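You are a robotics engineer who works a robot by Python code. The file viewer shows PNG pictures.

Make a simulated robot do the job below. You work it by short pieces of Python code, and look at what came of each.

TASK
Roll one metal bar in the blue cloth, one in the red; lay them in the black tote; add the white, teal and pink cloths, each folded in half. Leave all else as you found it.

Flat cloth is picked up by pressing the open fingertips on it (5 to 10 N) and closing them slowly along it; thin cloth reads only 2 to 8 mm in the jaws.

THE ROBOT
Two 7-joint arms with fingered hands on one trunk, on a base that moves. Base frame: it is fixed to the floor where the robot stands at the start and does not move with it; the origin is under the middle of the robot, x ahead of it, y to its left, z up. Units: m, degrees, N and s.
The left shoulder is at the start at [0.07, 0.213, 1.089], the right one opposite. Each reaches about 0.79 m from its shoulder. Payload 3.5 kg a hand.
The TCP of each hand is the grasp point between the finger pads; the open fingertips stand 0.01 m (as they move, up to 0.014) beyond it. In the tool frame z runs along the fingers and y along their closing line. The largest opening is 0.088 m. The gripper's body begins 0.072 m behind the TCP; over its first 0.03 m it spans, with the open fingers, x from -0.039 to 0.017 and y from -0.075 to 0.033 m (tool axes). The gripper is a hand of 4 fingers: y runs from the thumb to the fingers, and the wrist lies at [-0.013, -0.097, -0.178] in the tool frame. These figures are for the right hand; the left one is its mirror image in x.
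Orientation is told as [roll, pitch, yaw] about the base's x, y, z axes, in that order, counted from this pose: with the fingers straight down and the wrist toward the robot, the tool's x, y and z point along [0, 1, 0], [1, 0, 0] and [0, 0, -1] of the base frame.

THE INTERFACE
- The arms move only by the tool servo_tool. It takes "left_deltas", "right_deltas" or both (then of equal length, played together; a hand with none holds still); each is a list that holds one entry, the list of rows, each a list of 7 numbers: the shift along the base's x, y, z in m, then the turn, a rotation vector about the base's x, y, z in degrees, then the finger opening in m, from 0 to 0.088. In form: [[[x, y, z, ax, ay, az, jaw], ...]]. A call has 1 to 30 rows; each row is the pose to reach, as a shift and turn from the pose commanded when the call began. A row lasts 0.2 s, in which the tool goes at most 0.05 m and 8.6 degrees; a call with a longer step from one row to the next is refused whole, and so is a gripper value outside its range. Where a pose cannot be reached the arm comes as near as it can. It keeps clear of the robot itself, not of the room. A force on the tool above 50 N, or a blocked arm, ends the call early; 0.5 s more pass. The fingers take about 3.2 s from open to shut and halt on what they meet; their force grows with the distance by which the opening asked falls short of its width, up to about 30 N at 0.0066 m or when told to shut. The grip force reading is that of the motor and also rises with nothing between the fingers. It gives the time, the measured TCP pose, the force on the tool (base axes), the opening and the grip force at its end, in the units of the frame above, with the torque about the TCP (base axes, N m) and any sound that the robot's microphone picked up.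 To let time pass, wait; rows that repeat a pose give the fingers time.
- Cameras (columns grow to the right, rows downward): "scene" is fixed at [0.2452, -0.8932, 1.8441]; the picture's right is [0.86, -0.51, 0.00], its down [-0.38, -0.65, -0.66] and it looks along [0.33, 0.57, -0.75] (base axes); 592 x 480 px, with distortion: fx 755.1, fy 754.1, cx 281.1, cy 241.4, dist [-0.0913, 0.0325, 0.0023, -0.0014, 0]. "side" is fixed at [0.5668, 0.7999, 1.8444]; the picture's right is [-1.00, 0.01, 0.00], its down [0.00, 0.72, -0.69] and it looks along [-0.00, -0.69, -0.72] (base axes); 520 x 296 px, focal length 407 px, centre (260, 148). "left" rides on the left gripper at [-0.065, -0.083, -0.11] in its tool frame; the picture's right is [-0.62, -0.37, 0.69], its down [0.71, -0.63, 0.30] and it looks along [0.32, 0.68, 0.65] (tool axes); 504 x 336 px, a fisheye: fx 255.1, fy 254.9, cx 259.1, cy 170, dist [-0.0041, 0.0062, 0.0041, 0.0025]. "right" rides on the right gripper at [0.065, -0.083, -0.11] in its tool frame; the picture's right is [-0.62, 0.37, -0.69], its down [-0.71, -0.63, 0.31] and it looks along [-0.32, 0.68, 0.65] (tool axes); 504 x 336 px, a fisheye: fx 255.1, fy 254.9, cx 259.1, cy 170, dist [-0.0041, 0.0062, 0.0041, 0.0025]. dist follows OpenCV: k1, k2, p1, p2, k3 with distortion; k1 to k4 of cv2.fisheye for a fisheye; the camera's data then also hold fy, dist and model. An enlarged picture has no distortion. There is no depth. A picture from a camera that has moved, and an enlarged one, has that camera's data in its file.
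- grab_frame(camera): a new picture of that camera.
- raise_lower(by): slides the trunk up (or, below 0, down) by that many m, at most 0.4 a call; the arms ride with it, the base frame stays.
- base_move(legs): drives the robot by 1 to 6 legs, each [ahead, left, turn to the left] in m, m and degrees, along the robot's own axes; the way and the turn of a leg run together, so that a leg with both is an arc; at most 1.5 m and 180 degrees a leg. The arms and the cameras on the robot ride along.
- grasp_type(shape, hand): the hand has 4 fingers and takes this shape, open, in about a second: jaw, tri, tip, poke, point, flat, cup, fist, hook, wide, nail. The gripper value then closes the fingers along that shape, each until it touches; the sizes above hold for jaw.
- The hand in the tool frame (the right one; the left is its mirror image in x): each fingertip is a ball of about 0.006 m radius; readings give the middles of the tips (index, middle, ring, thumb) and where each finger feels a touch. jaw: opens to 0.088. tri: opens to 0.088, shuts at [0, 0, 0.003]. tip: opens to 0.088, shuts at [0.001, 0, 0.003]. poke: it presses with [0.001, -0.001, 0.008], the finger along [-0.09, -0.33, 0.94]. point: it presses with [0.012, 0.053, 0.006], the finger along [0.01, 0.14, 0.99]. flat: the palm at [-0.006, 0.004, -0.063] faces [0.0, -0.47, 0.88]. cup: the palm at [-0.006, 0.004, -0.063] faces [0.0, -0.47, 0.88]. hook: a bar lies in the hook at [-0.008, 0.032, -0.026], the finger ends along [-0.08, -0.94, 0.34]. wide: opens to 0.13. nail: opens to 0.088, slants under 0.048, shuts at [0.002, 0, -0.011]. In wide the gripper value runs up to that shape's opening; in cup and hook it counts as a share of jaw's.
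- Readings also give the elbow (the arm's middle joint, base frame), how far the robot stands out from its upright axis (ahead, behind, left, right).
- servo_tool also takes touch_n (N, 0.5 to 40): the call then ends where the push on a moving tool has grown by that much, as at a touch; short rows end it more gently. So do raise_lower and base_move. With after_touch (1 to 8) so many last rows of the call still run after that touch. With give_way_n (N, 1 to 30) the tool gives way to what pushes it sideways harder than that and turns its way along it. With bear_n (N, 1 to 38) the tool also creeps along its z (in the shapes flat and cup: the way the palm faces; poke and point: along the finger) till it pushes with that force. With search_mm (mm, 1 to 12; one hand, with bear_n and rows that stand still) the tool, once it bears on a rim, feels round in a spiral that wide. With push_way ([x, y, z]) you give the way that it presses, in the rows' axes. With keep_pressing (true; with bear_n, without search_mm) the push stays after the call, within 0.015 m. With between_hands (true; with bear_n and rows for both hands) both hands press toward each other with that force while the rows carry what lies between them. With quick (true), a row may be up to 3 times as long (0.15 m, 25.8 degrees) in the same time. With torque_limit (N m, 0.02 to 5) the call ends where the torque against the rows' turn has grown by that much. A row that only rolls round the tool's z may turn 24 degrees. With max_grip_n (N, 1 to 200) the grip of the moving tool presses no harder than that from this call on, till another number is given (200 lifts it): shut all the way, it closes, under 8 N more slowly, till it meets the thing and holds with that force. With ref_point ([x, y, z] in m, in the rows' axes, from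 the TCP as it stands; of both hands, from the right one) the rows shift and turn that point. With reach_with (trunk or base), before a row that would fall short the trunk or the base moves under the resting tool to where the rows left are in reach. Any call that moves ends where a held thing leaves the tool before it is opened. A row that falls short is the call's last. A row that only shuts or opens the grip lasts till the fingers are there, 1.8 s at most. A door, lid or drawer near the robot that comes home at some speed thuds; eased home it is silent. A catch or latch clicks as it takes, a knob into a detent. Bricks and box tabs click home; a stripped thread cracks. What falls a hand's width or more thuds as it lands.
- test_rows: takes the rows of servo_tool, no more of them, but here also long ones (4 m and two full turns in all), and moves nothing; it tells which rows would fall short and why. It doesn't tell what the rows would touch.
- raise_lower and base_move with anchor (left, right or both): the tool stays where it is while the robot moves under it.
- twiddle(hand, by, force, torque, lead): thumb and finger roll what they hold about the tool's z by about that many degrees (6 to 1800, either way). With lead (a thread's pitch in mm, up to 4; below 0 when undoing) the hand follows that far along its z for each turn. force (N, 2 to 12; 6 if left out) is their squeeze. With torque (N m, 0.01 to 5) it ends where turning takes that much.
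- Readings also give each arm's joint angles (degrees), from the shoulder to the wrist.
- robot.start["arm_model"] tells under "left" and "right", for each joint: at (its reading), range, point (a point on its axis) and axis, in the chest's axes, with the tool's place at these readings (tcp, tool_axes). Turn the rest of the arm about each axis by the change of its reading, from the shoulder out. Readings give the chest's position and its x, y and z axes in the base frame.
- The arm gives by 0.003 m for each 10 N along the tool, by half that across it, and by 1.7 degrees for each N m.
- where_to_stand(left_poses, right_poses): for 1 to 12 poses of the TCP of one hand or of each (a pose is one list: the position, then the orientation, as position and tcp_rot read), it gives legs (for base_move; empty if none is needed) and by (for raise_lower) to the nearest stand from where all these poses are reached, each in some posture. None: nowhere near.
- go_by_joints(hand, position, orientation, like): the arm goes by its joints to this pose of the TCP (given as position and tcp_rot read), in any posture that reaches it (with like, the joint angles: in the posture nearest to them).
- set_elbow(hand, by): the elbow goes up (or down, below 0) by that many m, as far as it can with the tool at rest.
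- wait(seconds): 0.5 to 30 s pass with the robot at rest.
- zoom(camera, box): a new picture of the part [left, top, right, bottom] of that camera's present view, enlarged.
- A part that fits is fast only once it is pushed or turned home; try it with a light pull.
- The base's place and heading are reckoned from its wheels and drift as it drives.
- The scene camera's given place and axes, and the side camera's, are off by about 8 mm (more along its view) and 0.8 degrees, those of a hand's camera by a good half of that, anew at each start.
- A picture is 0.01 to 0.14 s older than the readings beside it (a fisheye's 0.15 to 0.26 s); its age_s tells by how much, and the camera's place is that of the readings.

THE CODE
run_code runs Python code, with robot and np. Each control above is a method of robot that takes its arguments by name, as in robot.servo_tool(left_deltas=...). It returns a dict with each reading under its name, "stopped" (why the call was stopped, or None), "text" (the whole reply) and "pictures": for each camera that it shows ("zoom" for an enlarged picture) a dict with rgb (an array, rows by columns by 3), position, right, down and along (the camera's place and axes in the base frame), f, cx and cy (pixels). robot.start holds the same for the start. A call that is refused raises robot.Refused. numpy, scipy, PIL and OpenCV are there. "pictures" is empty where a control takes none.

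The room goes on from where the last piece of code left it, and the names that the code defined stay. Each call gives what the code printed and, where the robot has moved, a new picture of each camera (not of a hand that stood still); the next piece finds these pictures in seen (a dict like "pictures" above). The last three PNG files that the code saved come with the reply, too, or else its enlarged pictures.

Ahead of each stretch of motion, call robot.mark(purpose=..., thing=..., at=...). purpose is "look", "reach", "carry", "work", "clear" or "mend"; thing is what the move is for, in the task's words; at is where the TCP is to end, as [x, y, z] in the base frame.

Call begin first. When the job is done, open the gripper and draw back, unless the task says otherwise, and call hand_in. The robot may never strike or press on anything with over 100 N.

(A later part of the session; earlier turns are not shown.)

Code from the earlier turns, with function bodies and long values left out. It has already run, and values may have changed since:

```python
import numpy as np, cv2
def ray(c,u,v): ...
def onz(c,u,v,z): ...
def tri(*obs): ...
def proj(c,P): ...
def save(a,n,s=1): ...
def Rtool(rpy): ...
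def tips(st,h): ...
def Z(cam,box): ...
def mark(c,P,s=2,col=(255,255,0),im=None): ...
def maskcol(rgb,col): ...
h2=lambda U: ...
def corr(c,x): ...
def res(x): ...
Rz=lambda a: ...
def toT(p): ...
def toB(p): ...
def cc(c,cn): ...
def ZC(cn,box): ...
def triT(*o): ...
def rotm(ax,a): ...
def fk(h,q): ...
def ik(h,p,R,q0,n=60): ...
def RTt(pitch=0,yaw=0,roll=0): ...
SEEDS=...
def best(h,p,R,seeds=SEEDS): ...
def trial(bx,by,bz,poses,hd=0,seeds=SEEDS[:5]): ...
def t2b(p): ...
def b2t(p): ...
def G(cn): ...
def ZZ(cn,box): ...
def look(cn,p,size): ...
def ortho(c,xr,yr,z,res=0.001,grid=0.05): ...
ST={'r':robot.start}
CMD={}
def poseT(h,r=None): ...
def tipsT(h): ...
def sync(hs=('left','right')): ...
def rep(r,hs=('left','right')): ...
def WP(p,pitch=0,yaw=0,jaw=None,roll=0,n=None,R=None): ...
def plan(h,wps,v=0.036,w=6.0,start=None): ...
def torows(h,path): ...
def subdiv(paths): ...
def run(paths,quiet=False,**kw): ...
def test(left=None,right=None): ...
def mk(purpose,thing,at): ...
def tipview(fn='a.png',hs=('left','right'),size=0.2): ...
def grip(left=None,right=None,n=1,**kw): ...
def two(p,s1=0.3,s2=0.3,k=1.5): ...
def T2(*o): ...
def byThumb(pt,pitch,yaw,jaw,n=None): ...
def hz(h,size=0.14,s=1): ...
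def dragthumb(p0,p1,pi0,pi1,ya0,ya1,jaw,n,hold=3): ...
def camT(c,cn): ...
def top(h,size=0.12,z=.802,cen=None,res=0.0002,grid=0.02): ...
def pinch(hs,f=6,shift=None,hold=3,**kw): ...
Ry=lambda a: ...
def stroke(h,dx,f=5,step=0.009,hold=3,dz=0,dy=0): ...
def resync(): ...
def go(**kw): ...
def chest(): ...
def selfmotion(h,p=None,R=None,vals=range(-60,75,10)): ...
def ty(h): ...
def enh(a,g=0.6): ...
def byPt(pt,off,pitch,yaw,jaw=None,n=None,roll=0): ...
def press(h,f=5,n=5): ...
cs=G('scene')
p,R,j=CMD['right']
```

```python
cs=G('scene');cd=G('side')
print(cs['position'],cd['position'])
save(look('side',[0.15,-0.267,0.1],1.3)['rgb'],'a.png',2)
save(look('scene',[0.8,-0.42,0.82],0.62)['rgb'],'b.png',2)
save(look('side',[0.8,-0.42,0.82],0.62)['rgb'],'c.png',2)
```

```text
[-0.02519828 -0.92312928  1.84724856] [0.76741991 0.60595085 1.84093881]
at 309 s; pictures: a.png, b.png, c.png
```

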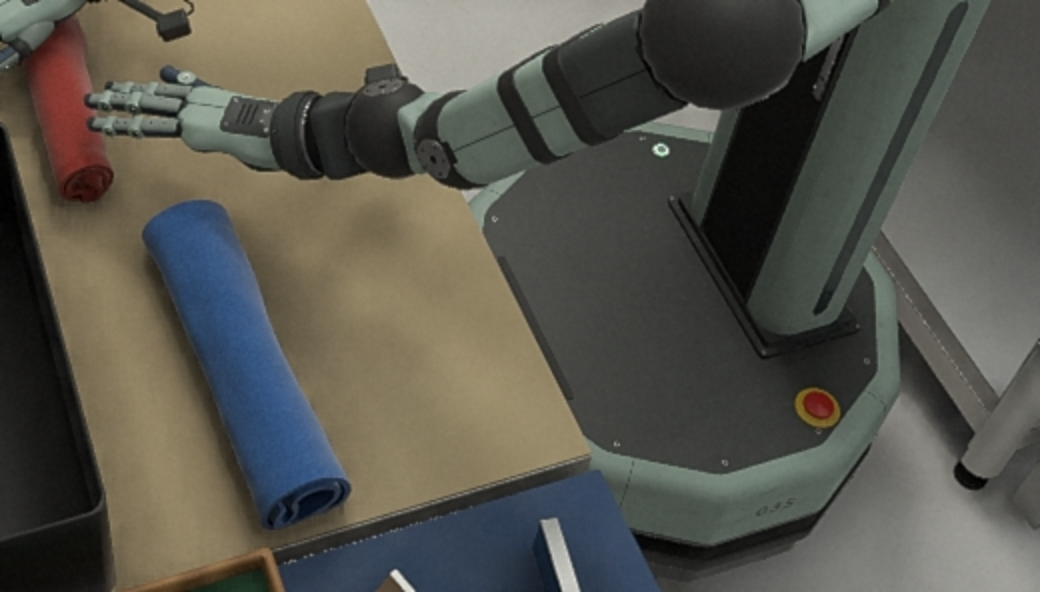

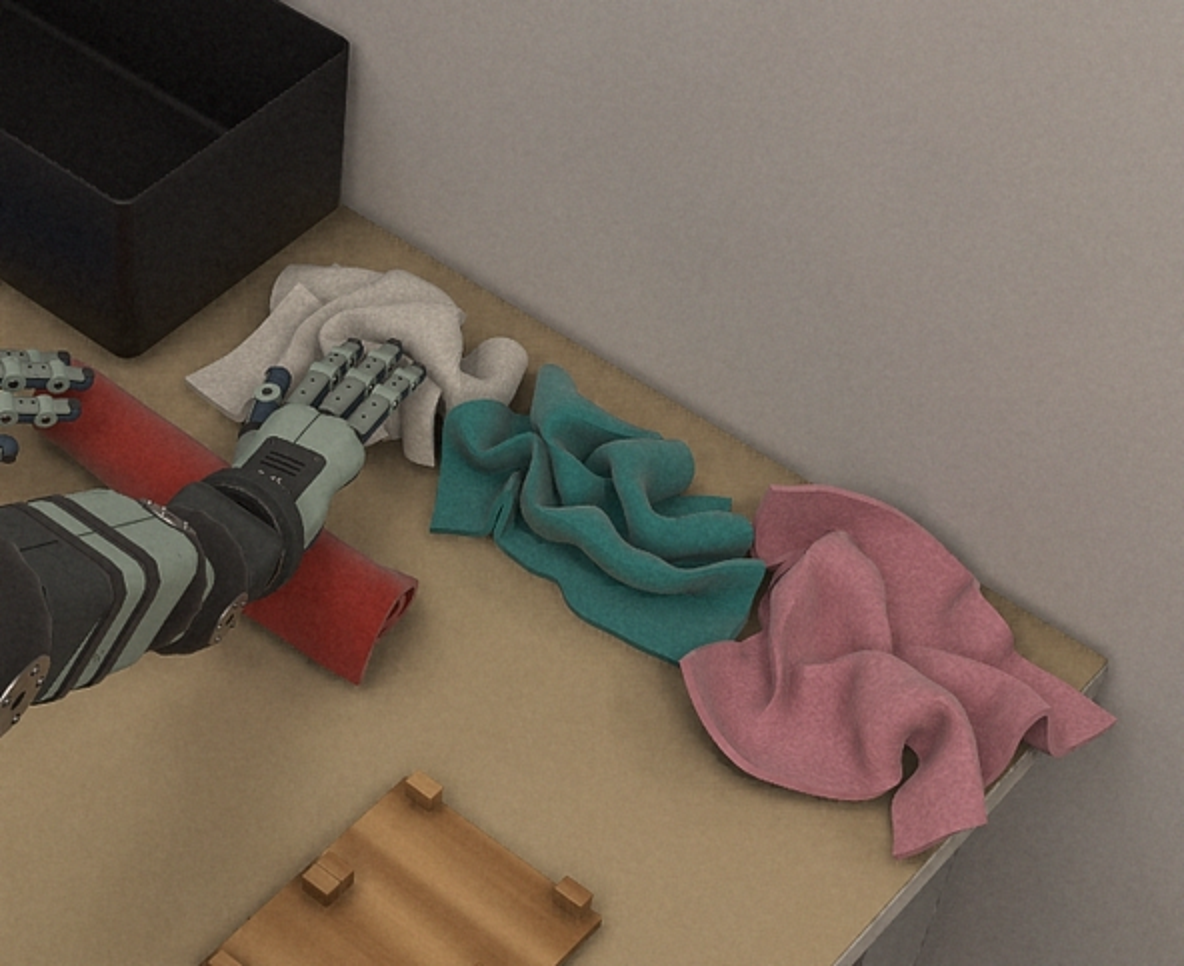

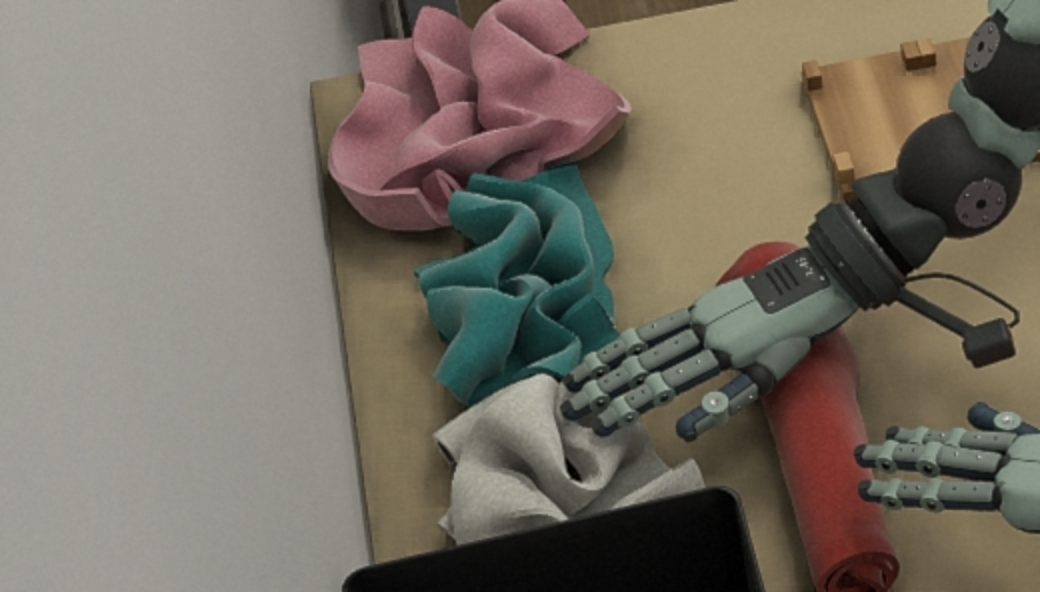

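```python
poses=[('blue','left',[0.59,0.015,0.815],0,4),('red','left',[0.662,-0.28,0.815],0,-3),('far','left',[0.845,-0.007,0.825],10,0),('near','left',[0.777,-0.007,0.825],20,0),
('layL','left',[0.86,0.10,0.97],0,0),('layR','right',[0.86,-0.115,0.97],0,0),('endL','left',[0.76,0.10,0.87],10,0),('endR','right',[0.76,-0.115,0.87],10,0),
('hangL','left',[0.75,0.10,1.17],-20,0),('hangR','right',[0.75,-0.115,1.17],-20,0),
('whL','left',[0.74,-0.2,0.81],0,0),('tealL','left',[0.745,-0.37,0.81],0,-20),('tealR','right',[0.745,-0.52,0.81],0,0),('pinkR','right',[0.73,-0.66,0.81],0,-10),('pinkL','left',[0.72,-0.5,0.81],0,-30)]
for b in [(0.2,-0.27,1.09,15),(0.2,-0.27,1.17,10),(0.22,-0.25,1.17,20)]:
    print(b);trial(b[0],b[1],b[2],poses,b[3],seeds=SEEDS[:3])
```

```text
(0.2, -0.27, 1.09, 15)
  blue         l err 0.000 [127.  34.  30. 128.  29.  31. -25.] elbow [0.38 0.16 1.22]
  red          l err 0.000 [107. -13.  65.  93.  60.  22.  -1.] elbow [ 0.5  -0.07  1.16]
  far          l err 0.000 [ 98.  -6.  24.  31.  23. -37. -29.] elbow [ 0.5  -0.01  1.11]
  near         l err 0.000 [107.   0.  32.  53.  33. -33. -34.] elbow [0.49 0.01 1.16]
  layL         l err 0.000 [111.   6.  25.  32.  19. -42. -37.] elbow [0.48 0.04 1.17]
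  layR         r err 0.000 [116. -19.  28.  38.  49. -33.  -4.] elbow [ 0.54 -0.28  1.19]
  endL         l err 0.000 [118.  18.  28.  70.  25. -23. -40.] elbow [0.44 0.1  1.2 ]
  endR         r err 0.000 [115. -10.  48.  66.  57. -14.   4.] elbow [ 0.56 -0.32  1.2 ]
  hangL        l err 0.000 [146.  36.  50.  82.  41. -13. -49.] elbow [0.32 0.14 1.29]
  hangR        r err 0.000 [150. -12.  54.  71.  69. -14.   1.] elbow [ 0.45 -0.34  1.33]
  whL          l err 0.000 [106.  -5.  57.  82.  47.  15. -16.] elbow [ 0.5  -0.02  1.16]
  tealL        l err 0.050 [ 91. -21.  76.  50.  51.  15. -50.] elbow [ 0.5  -0.11  1.09]
  tealR        r err 0.000 [126.   4. -36. 117. -30.  25.  -5.] elbow [ 0.57 -0.43  1.24]
  pinkR        r err 0.000 [121.  17. -54. 108. -44.  21.  -8.] elbow [ 0.58 -0.5   1.22]
  pinkL        l err 0.257 [ 85. -21.  84.  36.  53.  19. -63.] elbow [ 0.5  -0.11  1.06]
(0.2, -0.27, 1.17, 10)
  blue         l err 0.000 [115.  33.  18. 125.  11.  42. -33.] elbow [0.44 0.15 1.25]
  red          l err 0.000 [93. -9. 61. 91. 57. 34. -4.] elbow [ 0.52 -0.07  1.17]
  far          l err 0.000 [ 91.   1.  26.  35.  21. -27. -31.] elbow [ 0.52 -0.    1.15]
  near         l err 0.000 [100.   7.  29.  56.  28. -24. -32.] elbow [0.52 0.02 1.2 ]
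  layL         l err 0.000 [110.  16.  27.  49.  17. -26. -38.] elbow [0.49 0.07 1.25]
  layR         r err 0.073 [104. -21.  19.  30.  40. -33.   3.] elbow [ 0.55 -0.31  1.21]
  endL         l err 0.000 [112.  24.  23.  73.  18. -14. -38.] elbow [0.47 0.11 1.25]
  endR         r err 0.000 [100. -18.  50.  51.  57.  -7.  -4.] elbow [ 0.55 -0.31  1.2 ]
  hangL        l err 0.000 [145.  49.  47.  97.  40.   0. -50.] elbow [0.33 0.18 1.33]
  hangR        r err 0.000 [142. -15.  59.  76.  68.  -3.   8.] elbow [ 0.47 -0.34  1.38]
  whL          l err 0.000 [ 97.  -2.  50.  81.  42.  23. -16.] elbow [ 0.52 -0.03  1.19]
  tealL        l err 0.000 [ 82. -20.  68.  50.  43.  19. -50.] elbow [ 0.51 -0.13  1.12]
  tealR        r err 0.000 [117.  42.  11. 107.  10.  28. -31.] elbow [ 0.54 -0.62  1.25]
  pinkR        r err 0.000 [119.  34. -24. 100. -18.  21. -20.] elbow [ 0.55 -0.6   1.26]
  pinkL        l err 0.150 [ 71. -21.  87.  40.  45.  32. -75.] elbow [ 0.5  -0.14  1.08]
(0.22, -0.25, 1.17, 20)
  blue         l err 0.000 [111.  20.  28. 122.  18.  41. -26.] elbow [0.43 0.15 1.25]
  red          l err 0.000 [ 83. -18.  72.  80.  63.  40. -19.] elbow [ 0.5  -0.04  1.13]
  far          l err 0.000 [ 82. -16.  -2.  15.  -2. -41.  -2.] elbow [ 0.5  -0.01  1.1 ]
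  near         l err 0.000 [ 96.  -8.  33.  45.  33. -28. -35.] elbow [0.5  0.02 1.18]
  layL         l err 0.000 [106.   2.  31.  39.  19. -30. -38.] elbow [0.49 0.07 1.23]
  layR         r err 0.000 [116.  -2.  41.  66.  53.  -6.   1.] elbow [ 0.6  -0.31  1.28]
  endL         l err 0.000 [108.  11.  30.  68.  21. -15. -38.] elbow [0.46 0.11 1.24]
  endR         r err 0.000 [110.  -1.  45.  82.  53.   1.  13.] elbow [ 0.61 -0.31  1.25]
  hangL        l err 0.000 [140.  35.  50.  95.  33.  -1. -43.] elbow [0.32 0.18 1.35]
  hangR        r err 0.000 [152.  -4.  51.  98.  67.  -4.  21.] elbow [ 0.49 -0.33  1.42]
  whL          l err 0.000 [ 88. -12.  63.  71.  47.  26. -28.] elbow [ 0.51 -0.01  1.15]
  tealL        l err 0.133 [ 68. -21.  91.  39.  43.  34. -80.] elbow [ 0.49 -0.07  1.07]
  tealR        r err 0.000 [110.  15. -40. 115. -39.  37. -12.] elbow [ 0.64 -0.42  1.25]
  pinkR        r err 0.000 [124.  46. -43. 104. -32.  24. -27.] elbow [ 0.59 -0.58  1.26]
  pinkL        l err 0.321 [ 61. -21.  96.  33.  40.  41. -93.] elbow [ 0.47 -0.07  1.04]
at 309 s; pictures: none, as the robot has not moved
```

```python
resync()
pl=poseT('left')[0];pr=poseT('right')[0]
L=[WP(pl+[-0.012,0.02,0.045],-22,-30),WP([0.584,0.013,0.895],0,4)]
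Rr=[WP(pr+[-0.015,-0.005,0.05],-25,13),WP([0.50,-0.47,0.96],-8,-2),WP([0.36,-0.575,0.99],0,-12)]
test(L,Rr)
```

```text
test 15 rows: every row is in reach
left fingertips at the last pose, as now bent (base frame): [[0.633, 0.197, 0.912], [0.636, 0.217, 0.91], [0.622, 0.231, 0.911], [0.613, 0.163, 0.934]]
right fingertips at the last pose, as now bent (base frame): [[0.588, -0.433, 1.011], [0.598, -0.452, 1.006], [0.592, -0.47, 1.01], [0.552, -0.412, 1.03]]
at 309 s; pictures: scene, side
```

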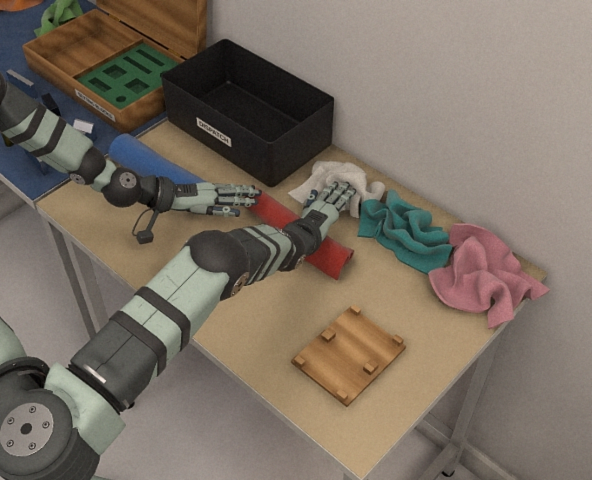

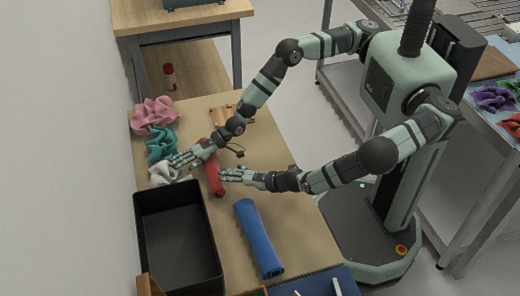

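```python
Rr[-1]=WP([0.39,-0.575,0.98],0,-12)
mk('reach','blue roll',[0.584,0.013,0.895])
r=go(left=L,right=Rr)
for h in('left','right'):
    r=robot.grasp_type(shape='jaw',hand=h);ST['r']=r;CMD[h][2]=0.088
rep(r)
cs=G('scene');cd=G('side');cl=G('left')
save(ortho(look('left',[0.59,0.015,0.82],0.5),[0.5,0.72],[-0.16,0.18],0.823,res=0.0004,grid=0.02),'a.png')
save(ortho(look('side',[0.62,-0.13,0.82],0.7),[0.5,0.76],[-0.46,0.18],0.823,res=0.0006,grid=0.02),'b.png')
save(look('side',[0.585,0.14,0.82],0.22)['rgb'],'c.png',2)
```

```text
t 313.1 stopped: None
  left [0.5833 0.0122 0.895 ] rpy [0.1 1.3 3.9] F [-0.4 -0.8  0.1] M [0.1, -0.02, 0.06] w 0.0 gf 0.1 q [132.  29.  23.  93.  28.  -2. -25.]
  right [ 0.3893 -0.5755  0.9801] rpy [ -0.5   0.1 -12. ] F [0.2 0.3 0.3] M [-0.03, 0.05, -0.02] w 0.0 gf 0.1 q [170.  60.  30. 138.  69.   4. -14.]
   > left joints allow a turn about the tool's z of: [100.0, -80.0]
   > right joints allow a turn about the tool's z of: [220.0, -210.0]
   > stops so far: 2
t 315.2 stopped: None
  left [0.5834 0.0121 0.8951] rpy [0.1 1.3 3.9] F [-0.5 -0.9  0.1] M [0.12, -0.04, 0.06] w 0.0798 gf 0.1 q [132.  29.  23.  93.  28.  -2. -25.]
  right [ 0.3893 -0.5757  0.9799] rpy [ -0.5   0.1 -12. ] F [-0.1  0.1  0.4] M [-0.02, 0.03, -0.01] w 0.084 gf 0.0 q [170.  60.  30. 138.  69.   4. -14.]
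   > stops so far: 2
at 319 s; pictures: scene, right, left, side, a.png, b.png, c.png
```

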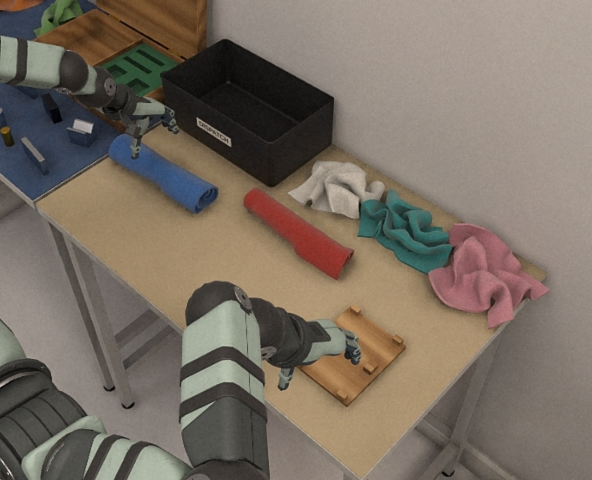

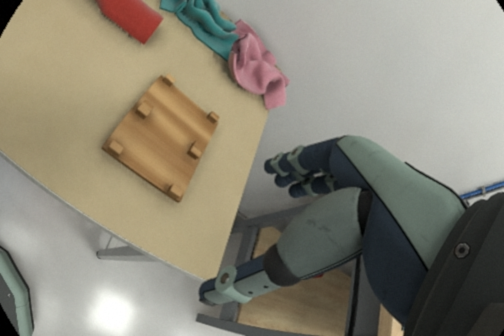

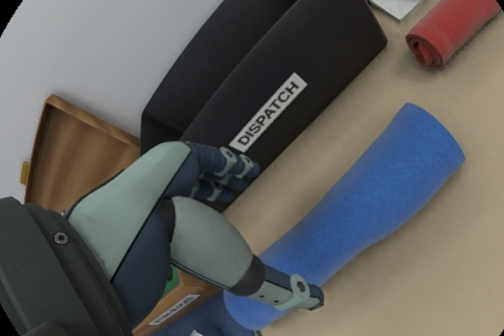

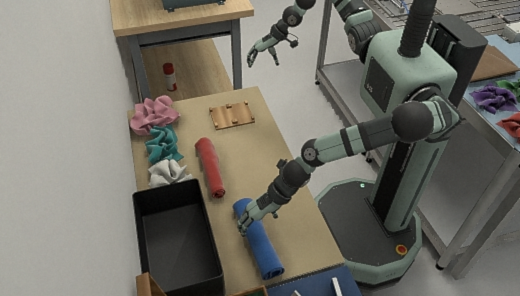

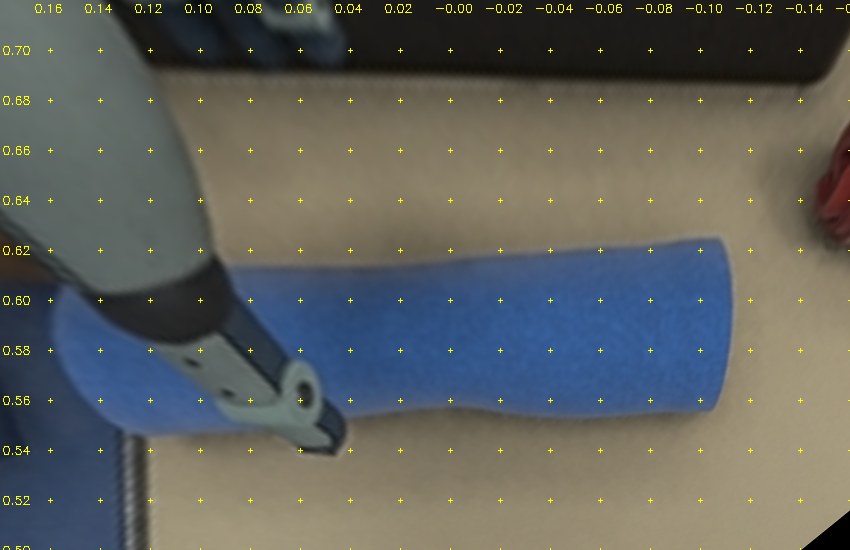

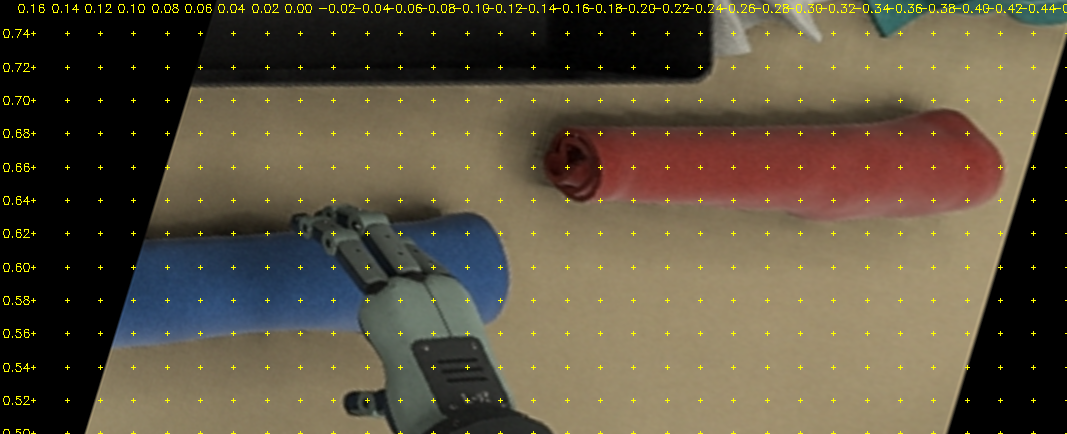

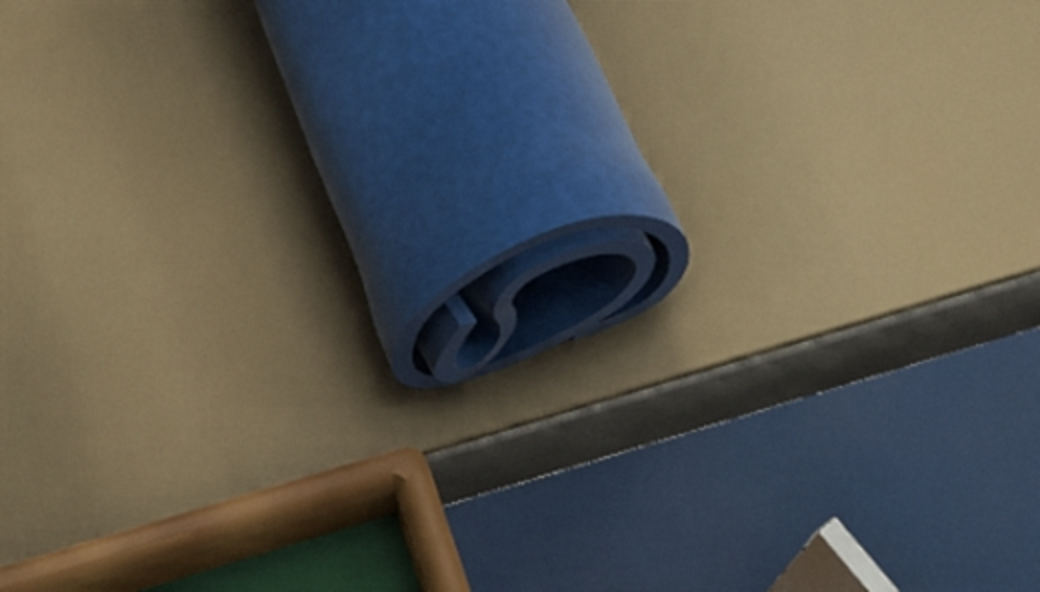

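```python
P=np.array([0.588,0.012,0.8135])
mk('reach','blue roll',P)
r=go(left=[WP(P+[0,0,0.035],2,3,0.086),WP(P,2,3,0.078,n=4)],touch_n=8)
r=grip(left=0.0,n=1)
r=grip(left=0.0,n=3)
print(r['left_fingertips'])
save(hz('left',0.2),'a.png',2)
two(P,0.35,0.35)
save(hz('left',0.2),'c.png',1.5)
```

```text
t 323.0 stopped: None
  left [0.5865 0.0112 0.8137] rpy [0.3 2.9 2.8] F [-0.6 -0.2  0.2] M [0.05, -0.07, 0.02] w 0.076 gf 0.0 q [120.  28.  24.  88.  23.   3. -27.]
   > left joints allow a turn about the tool's z of: [90.0, -80.0]
   > stops so far: 2
t 326.1 stopped: None
  left [0.5869 0.0119 0.8133] rpy [0.3 2.8 2.8] F [1.4 0.2 0.2] M [0.09, -0.11, 0.0] w 0.0293 gf 29.9 q [120.  28.  24.  88.  23.   3. -27.]
   > left_mean force: [0.9, 0.23, 0.12]
   > right_mean force: [0.09, 0.25, 0.51]
   > left joints allow a turn about the tool's z of: [90.0, -80.0]
   > stops so far: 2
t 327.3 stopped: None
  left [0.5871 0.0117 0.8133] rpy [0.3 2.8 2.8] F [1.2 0.7 0.4] M [0.09, -0.1, 0.02] w 0.0226 gf 30.2 q [120.  28.  24.  88.  23.   3. -27.]
   > left_mean force: [0.9, 0.72, 0.37]
   > right_mean force: [0.08, 0.23, 0.52]
   > left joints allow a turn about the tool's z of: [90.0, -80.0]
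   > stops so far: 2
[[-0.0031, 0.0177, 0.0032], [0.0078, 0.0151, 0.005], [0.0227, 0.0156, -0.0001], [-0.0043, -0.0313, 0.0026]]
at 327 s; pictures: scene, left, side, a.png, b.png, c.png
```

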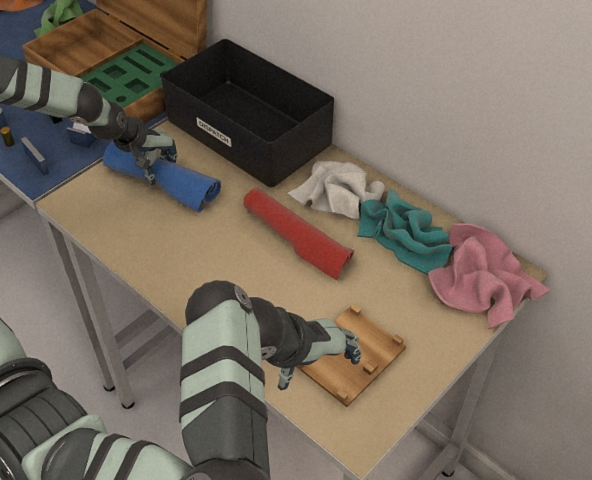

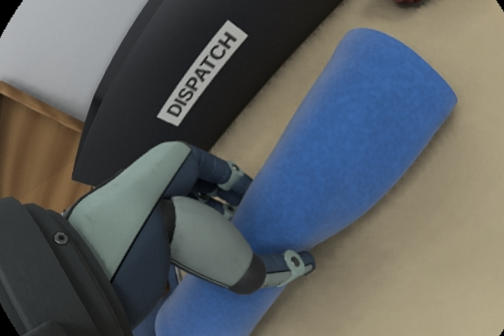

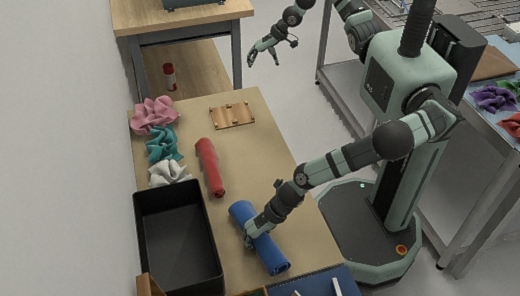

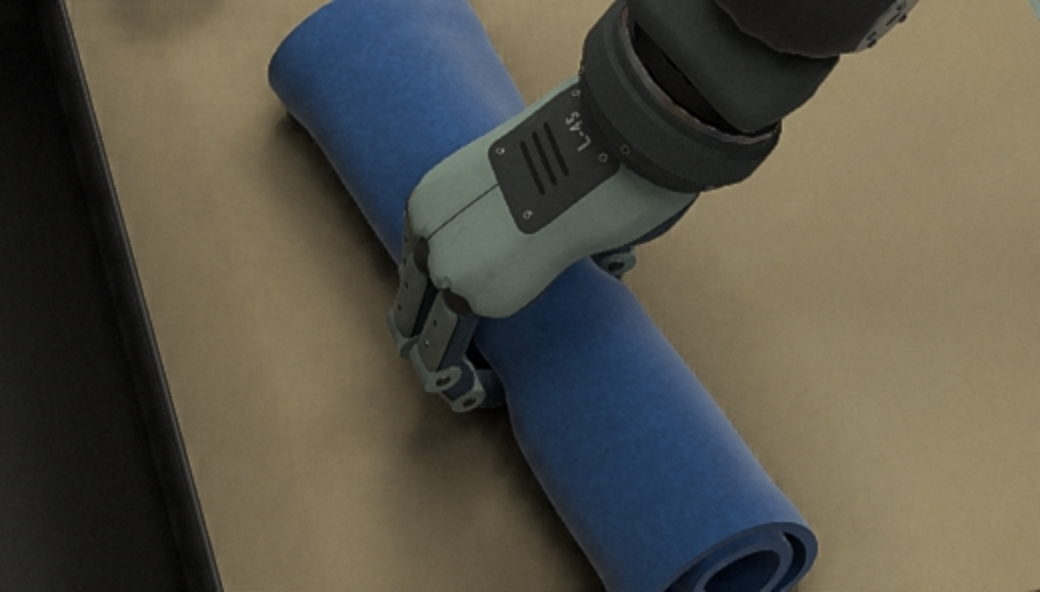

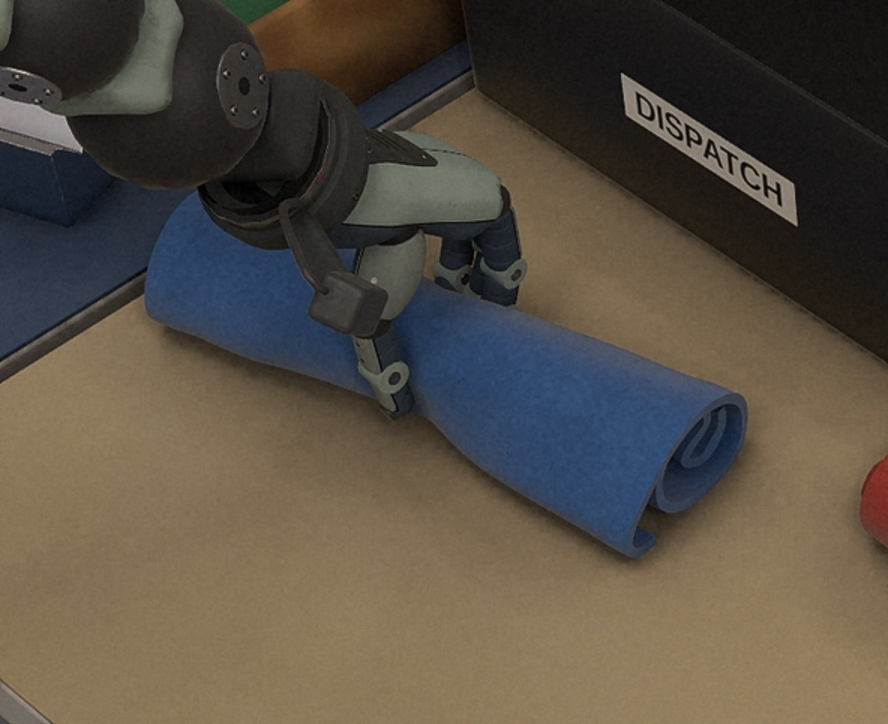

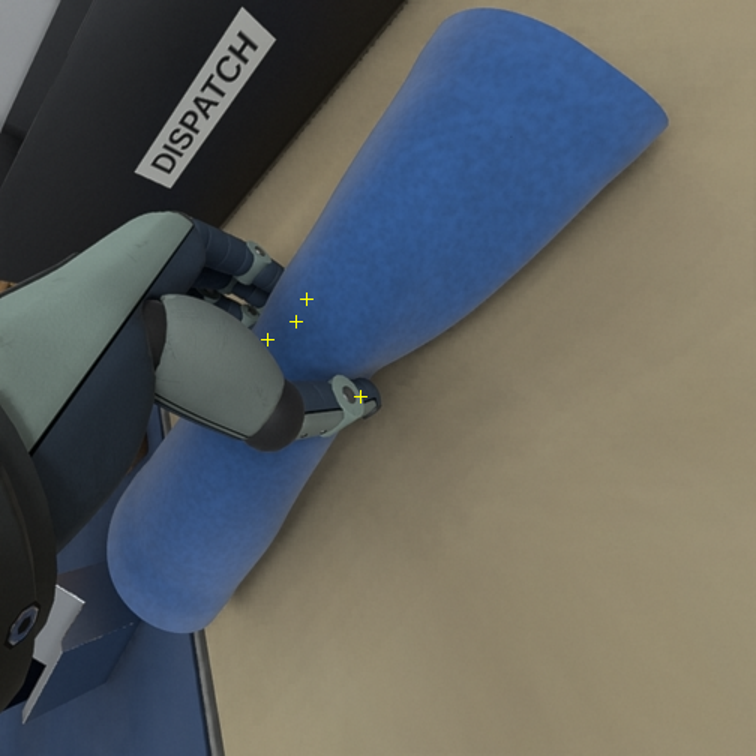

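```python
mk('carry','blue roll',[0.587,0.0,0.88])
r=go(left=[WP([0.588,0.011,0.835],2,2,n=3),WP([0.59,-0.005,0.885],2,-3,n=3)])
print(r['left_fingertips'])
P=poseT('left')[0]
two(P,0.4,0.4)
save(hz('left',0.25),'c.png',1.5)
```

```text
t 329.1 stopped: None
  left [ 0.5892 -0.0064  0.8848] rpy [ 0.1  3.2 -3. ] F [-0.4 -0.4 -4.9] M [0.08, -0.12, 0.05] w 0.0196 gf 30.0 q [129.  28.  24.  90.  25.  -6. -30.]
   > left joints allow a turn about the tool's z of: [90.0, -80.0]
   > stops so far: 2
[[-0.005, 0.0169, 0.0052], [0.0065, 0.0156, 0.0047], [0.0227, 0.0156, -0.0001], [-0.0064, -0.0313, 0.0028]]
at 330 s; pictures: scene, left, side, a.png, b.png, c.png
```

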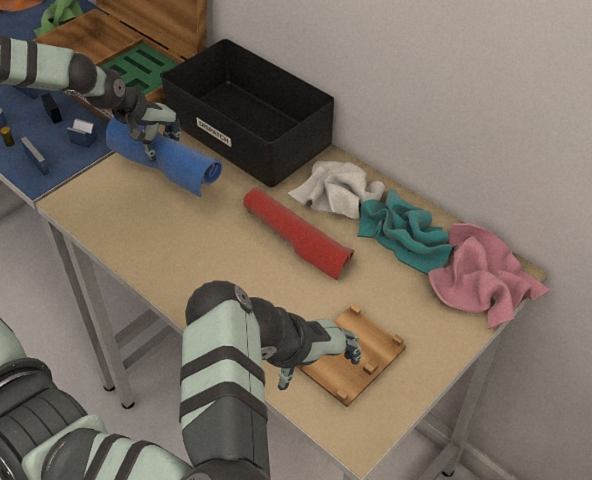

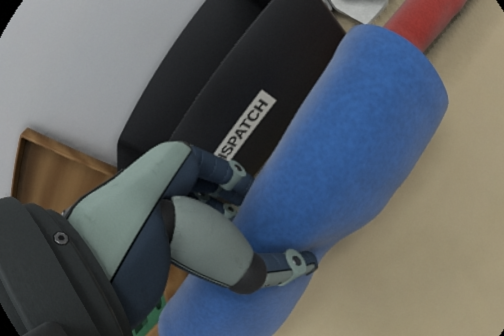

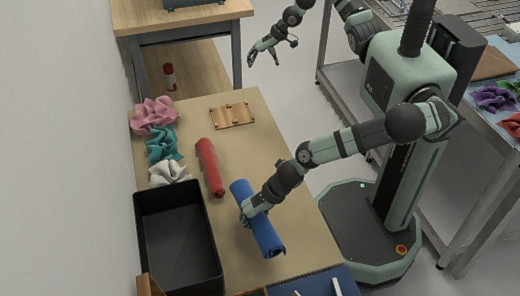

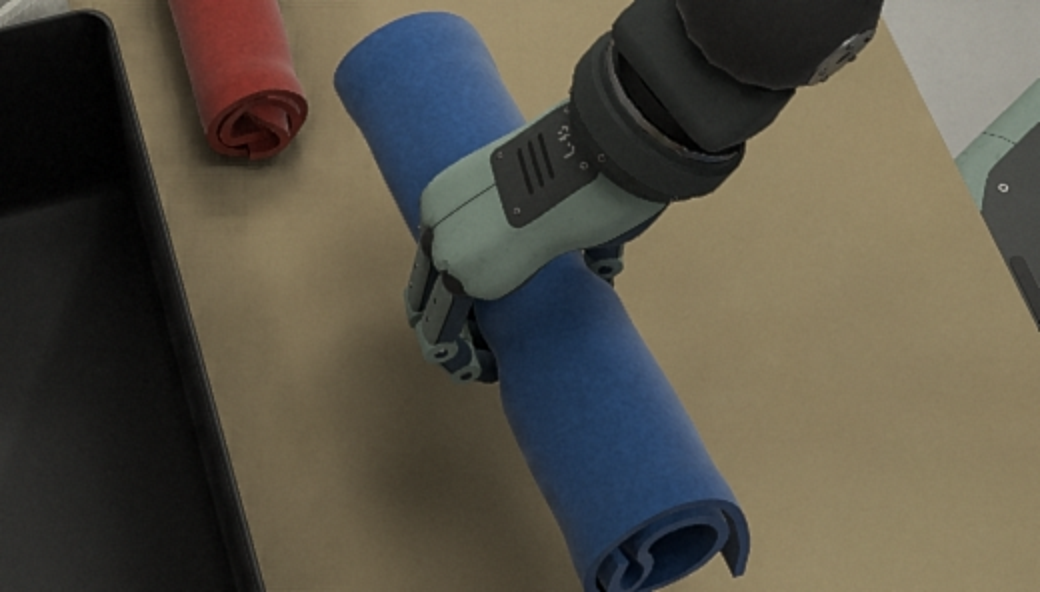

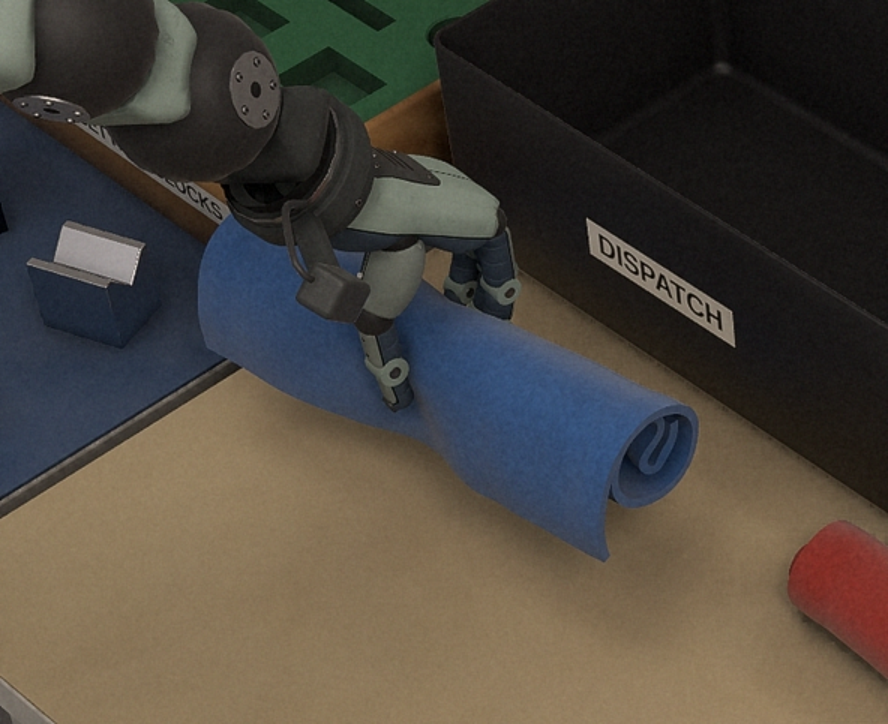

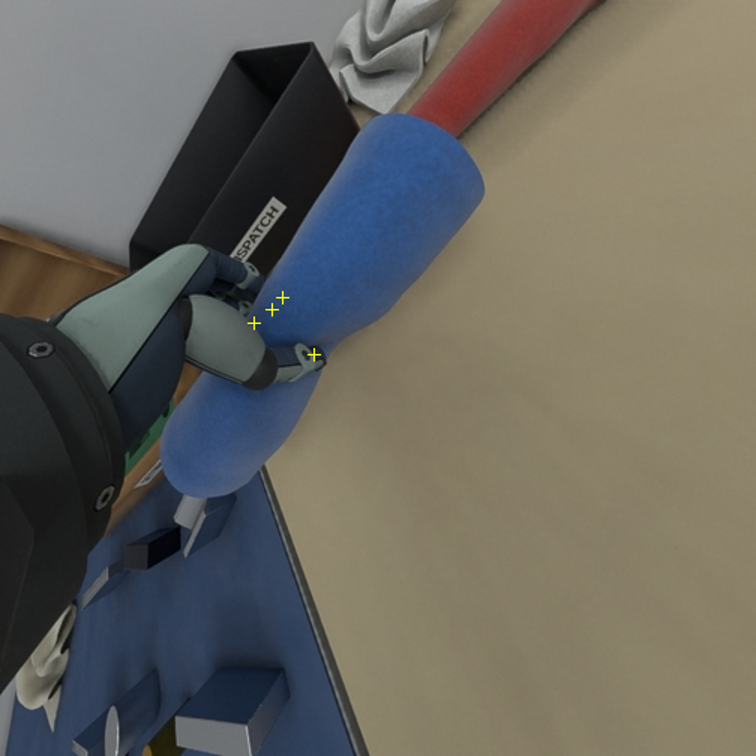

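```python
cd=look('side',P,0.5);cs=look('scene',P,0.45)
a=ortho(cd,[0.5,0.68],[-0.18,0.18],0.893,res=0.0005,grid=0.02);b=ortho(cs,[0.5,0.68],[-0.18,0.18],0.893,res=0.0005,grid=0.02)
save(np.vstack([a,b]),'a.png',1.3)
cd=look('side',[0.81,0,0.88],0.6);cs=look('scene',[0.81,0,0.88],0.5)
a=ortho(cd,[0.68,0.94],[-0.2,0.2],0.918,res=0.0005,grid=0.02);b=ortho(cs,[0.68,0.94],[-0.2,0.2],0.918,res=0.0005,grid=0.02)
save(enh(np.vstack([a,b])),'b.png',1)
a=ortho(cd,[0.68,0.94],[-0.2,0.2],0.802,res=0.0005,grid=0.02);b=ortho(cs,[0.68,0.94],[-0.2,0.2],0.802,res=0.0005,grid=0.02)
save(np.clip(np.vstack([a,b]).astype(float)*3,0,255),'c.png',1)
```

```text
at 330 s; pictures: a.png, b.png, c.png
```

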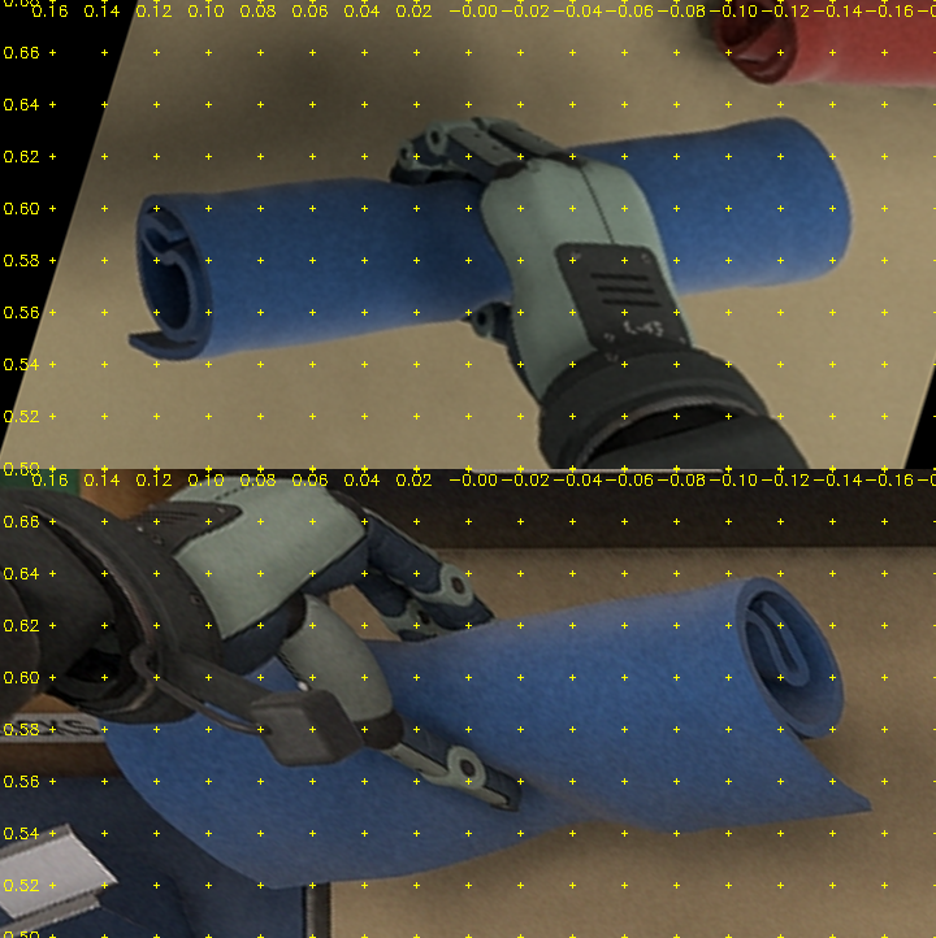

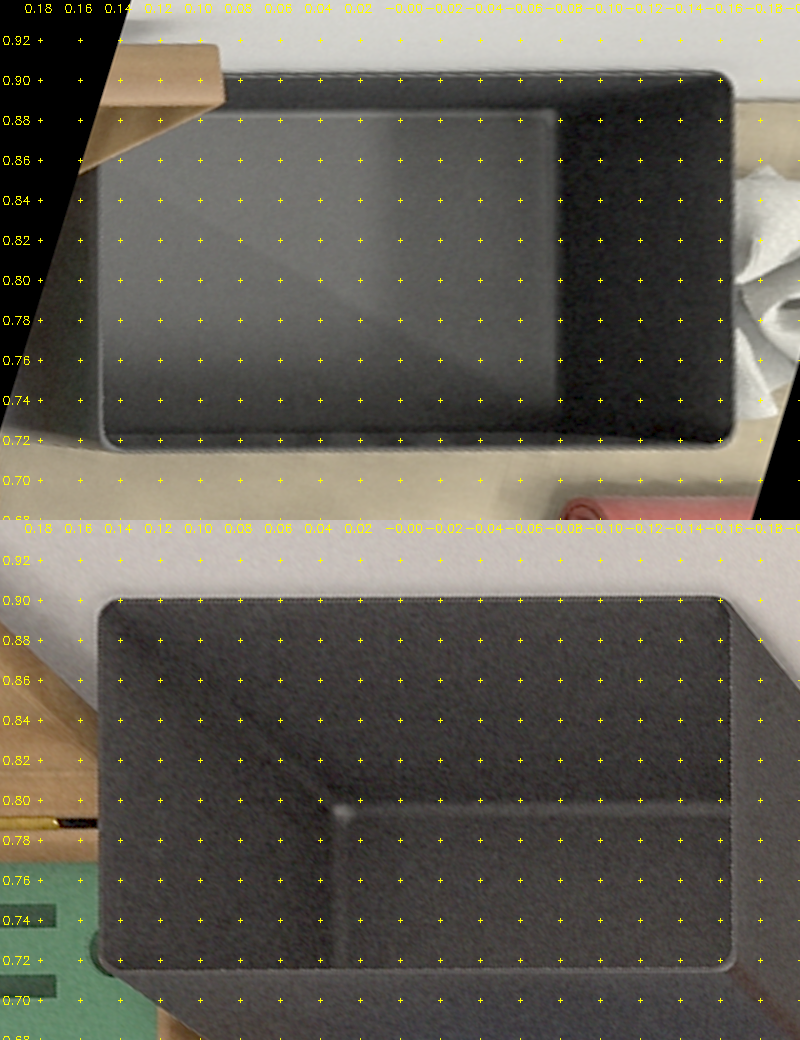

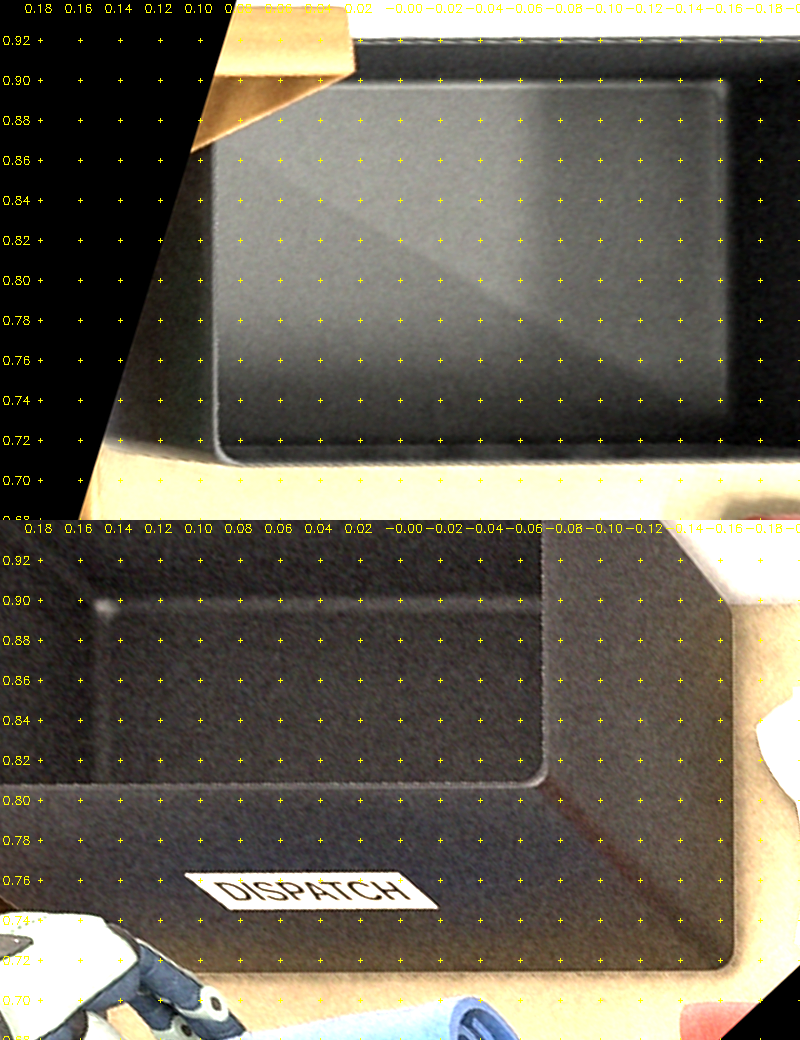

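```python
mk('carry','blue roll',[0.812,-0.007,0.985])
r=go(left=[WP([0.6255,-0.135,0.985],10,-22)])
r=robot.base_move(legs=[[0.2268,-0.0269,12]]);rep(r);sync()
print(chest()[0],r['robot x, y, heading'])
P=poseT('left')[0]
two(P,0.55,0.5)
```

```text
t 331.7 stopped: None
  left [ 0.6249 -0.136   0.9853] rpy [  0.2  11.2 -21.9] F [-0.3 -0.4 -4.9] M [0.08, -0.11, 0.04] w 0.0194 gf 29.8 q [128.   6.  29.  62.  27. -41. -37.]
   > left joints allow a turn about the tool's z of: [40.0, -60.0]
   > stops so far: 2
t 340.8 stopped: None
  left [ 0.8127 -0.0048  0.984 ] rpy [ 0.2 11.3 -9.8] F [-0.1 -0.4 -4.9] M [0.06, -0.08, -0.01] w 0.0194 gf 29.8 q [128.   6.  29.  62.  27. -41. -37.]
  right [ 0.6758 -0.485   0.9794] rpy [-0.5  0.2  0.2] F [-0.  -0.1  0.2] M [0.01, 0.03, 0.0] w 0.0829 gf 0.0 q [170.  60.  30. 138.  69.   4. -14.]
   > stops so far: 2
[ 0.21434731 -0.26822344  1.0898    ] [0.2778, -0.1989, 28.8]
at 341 s; pictures: scene, right, left, side, a.png, b.png
```

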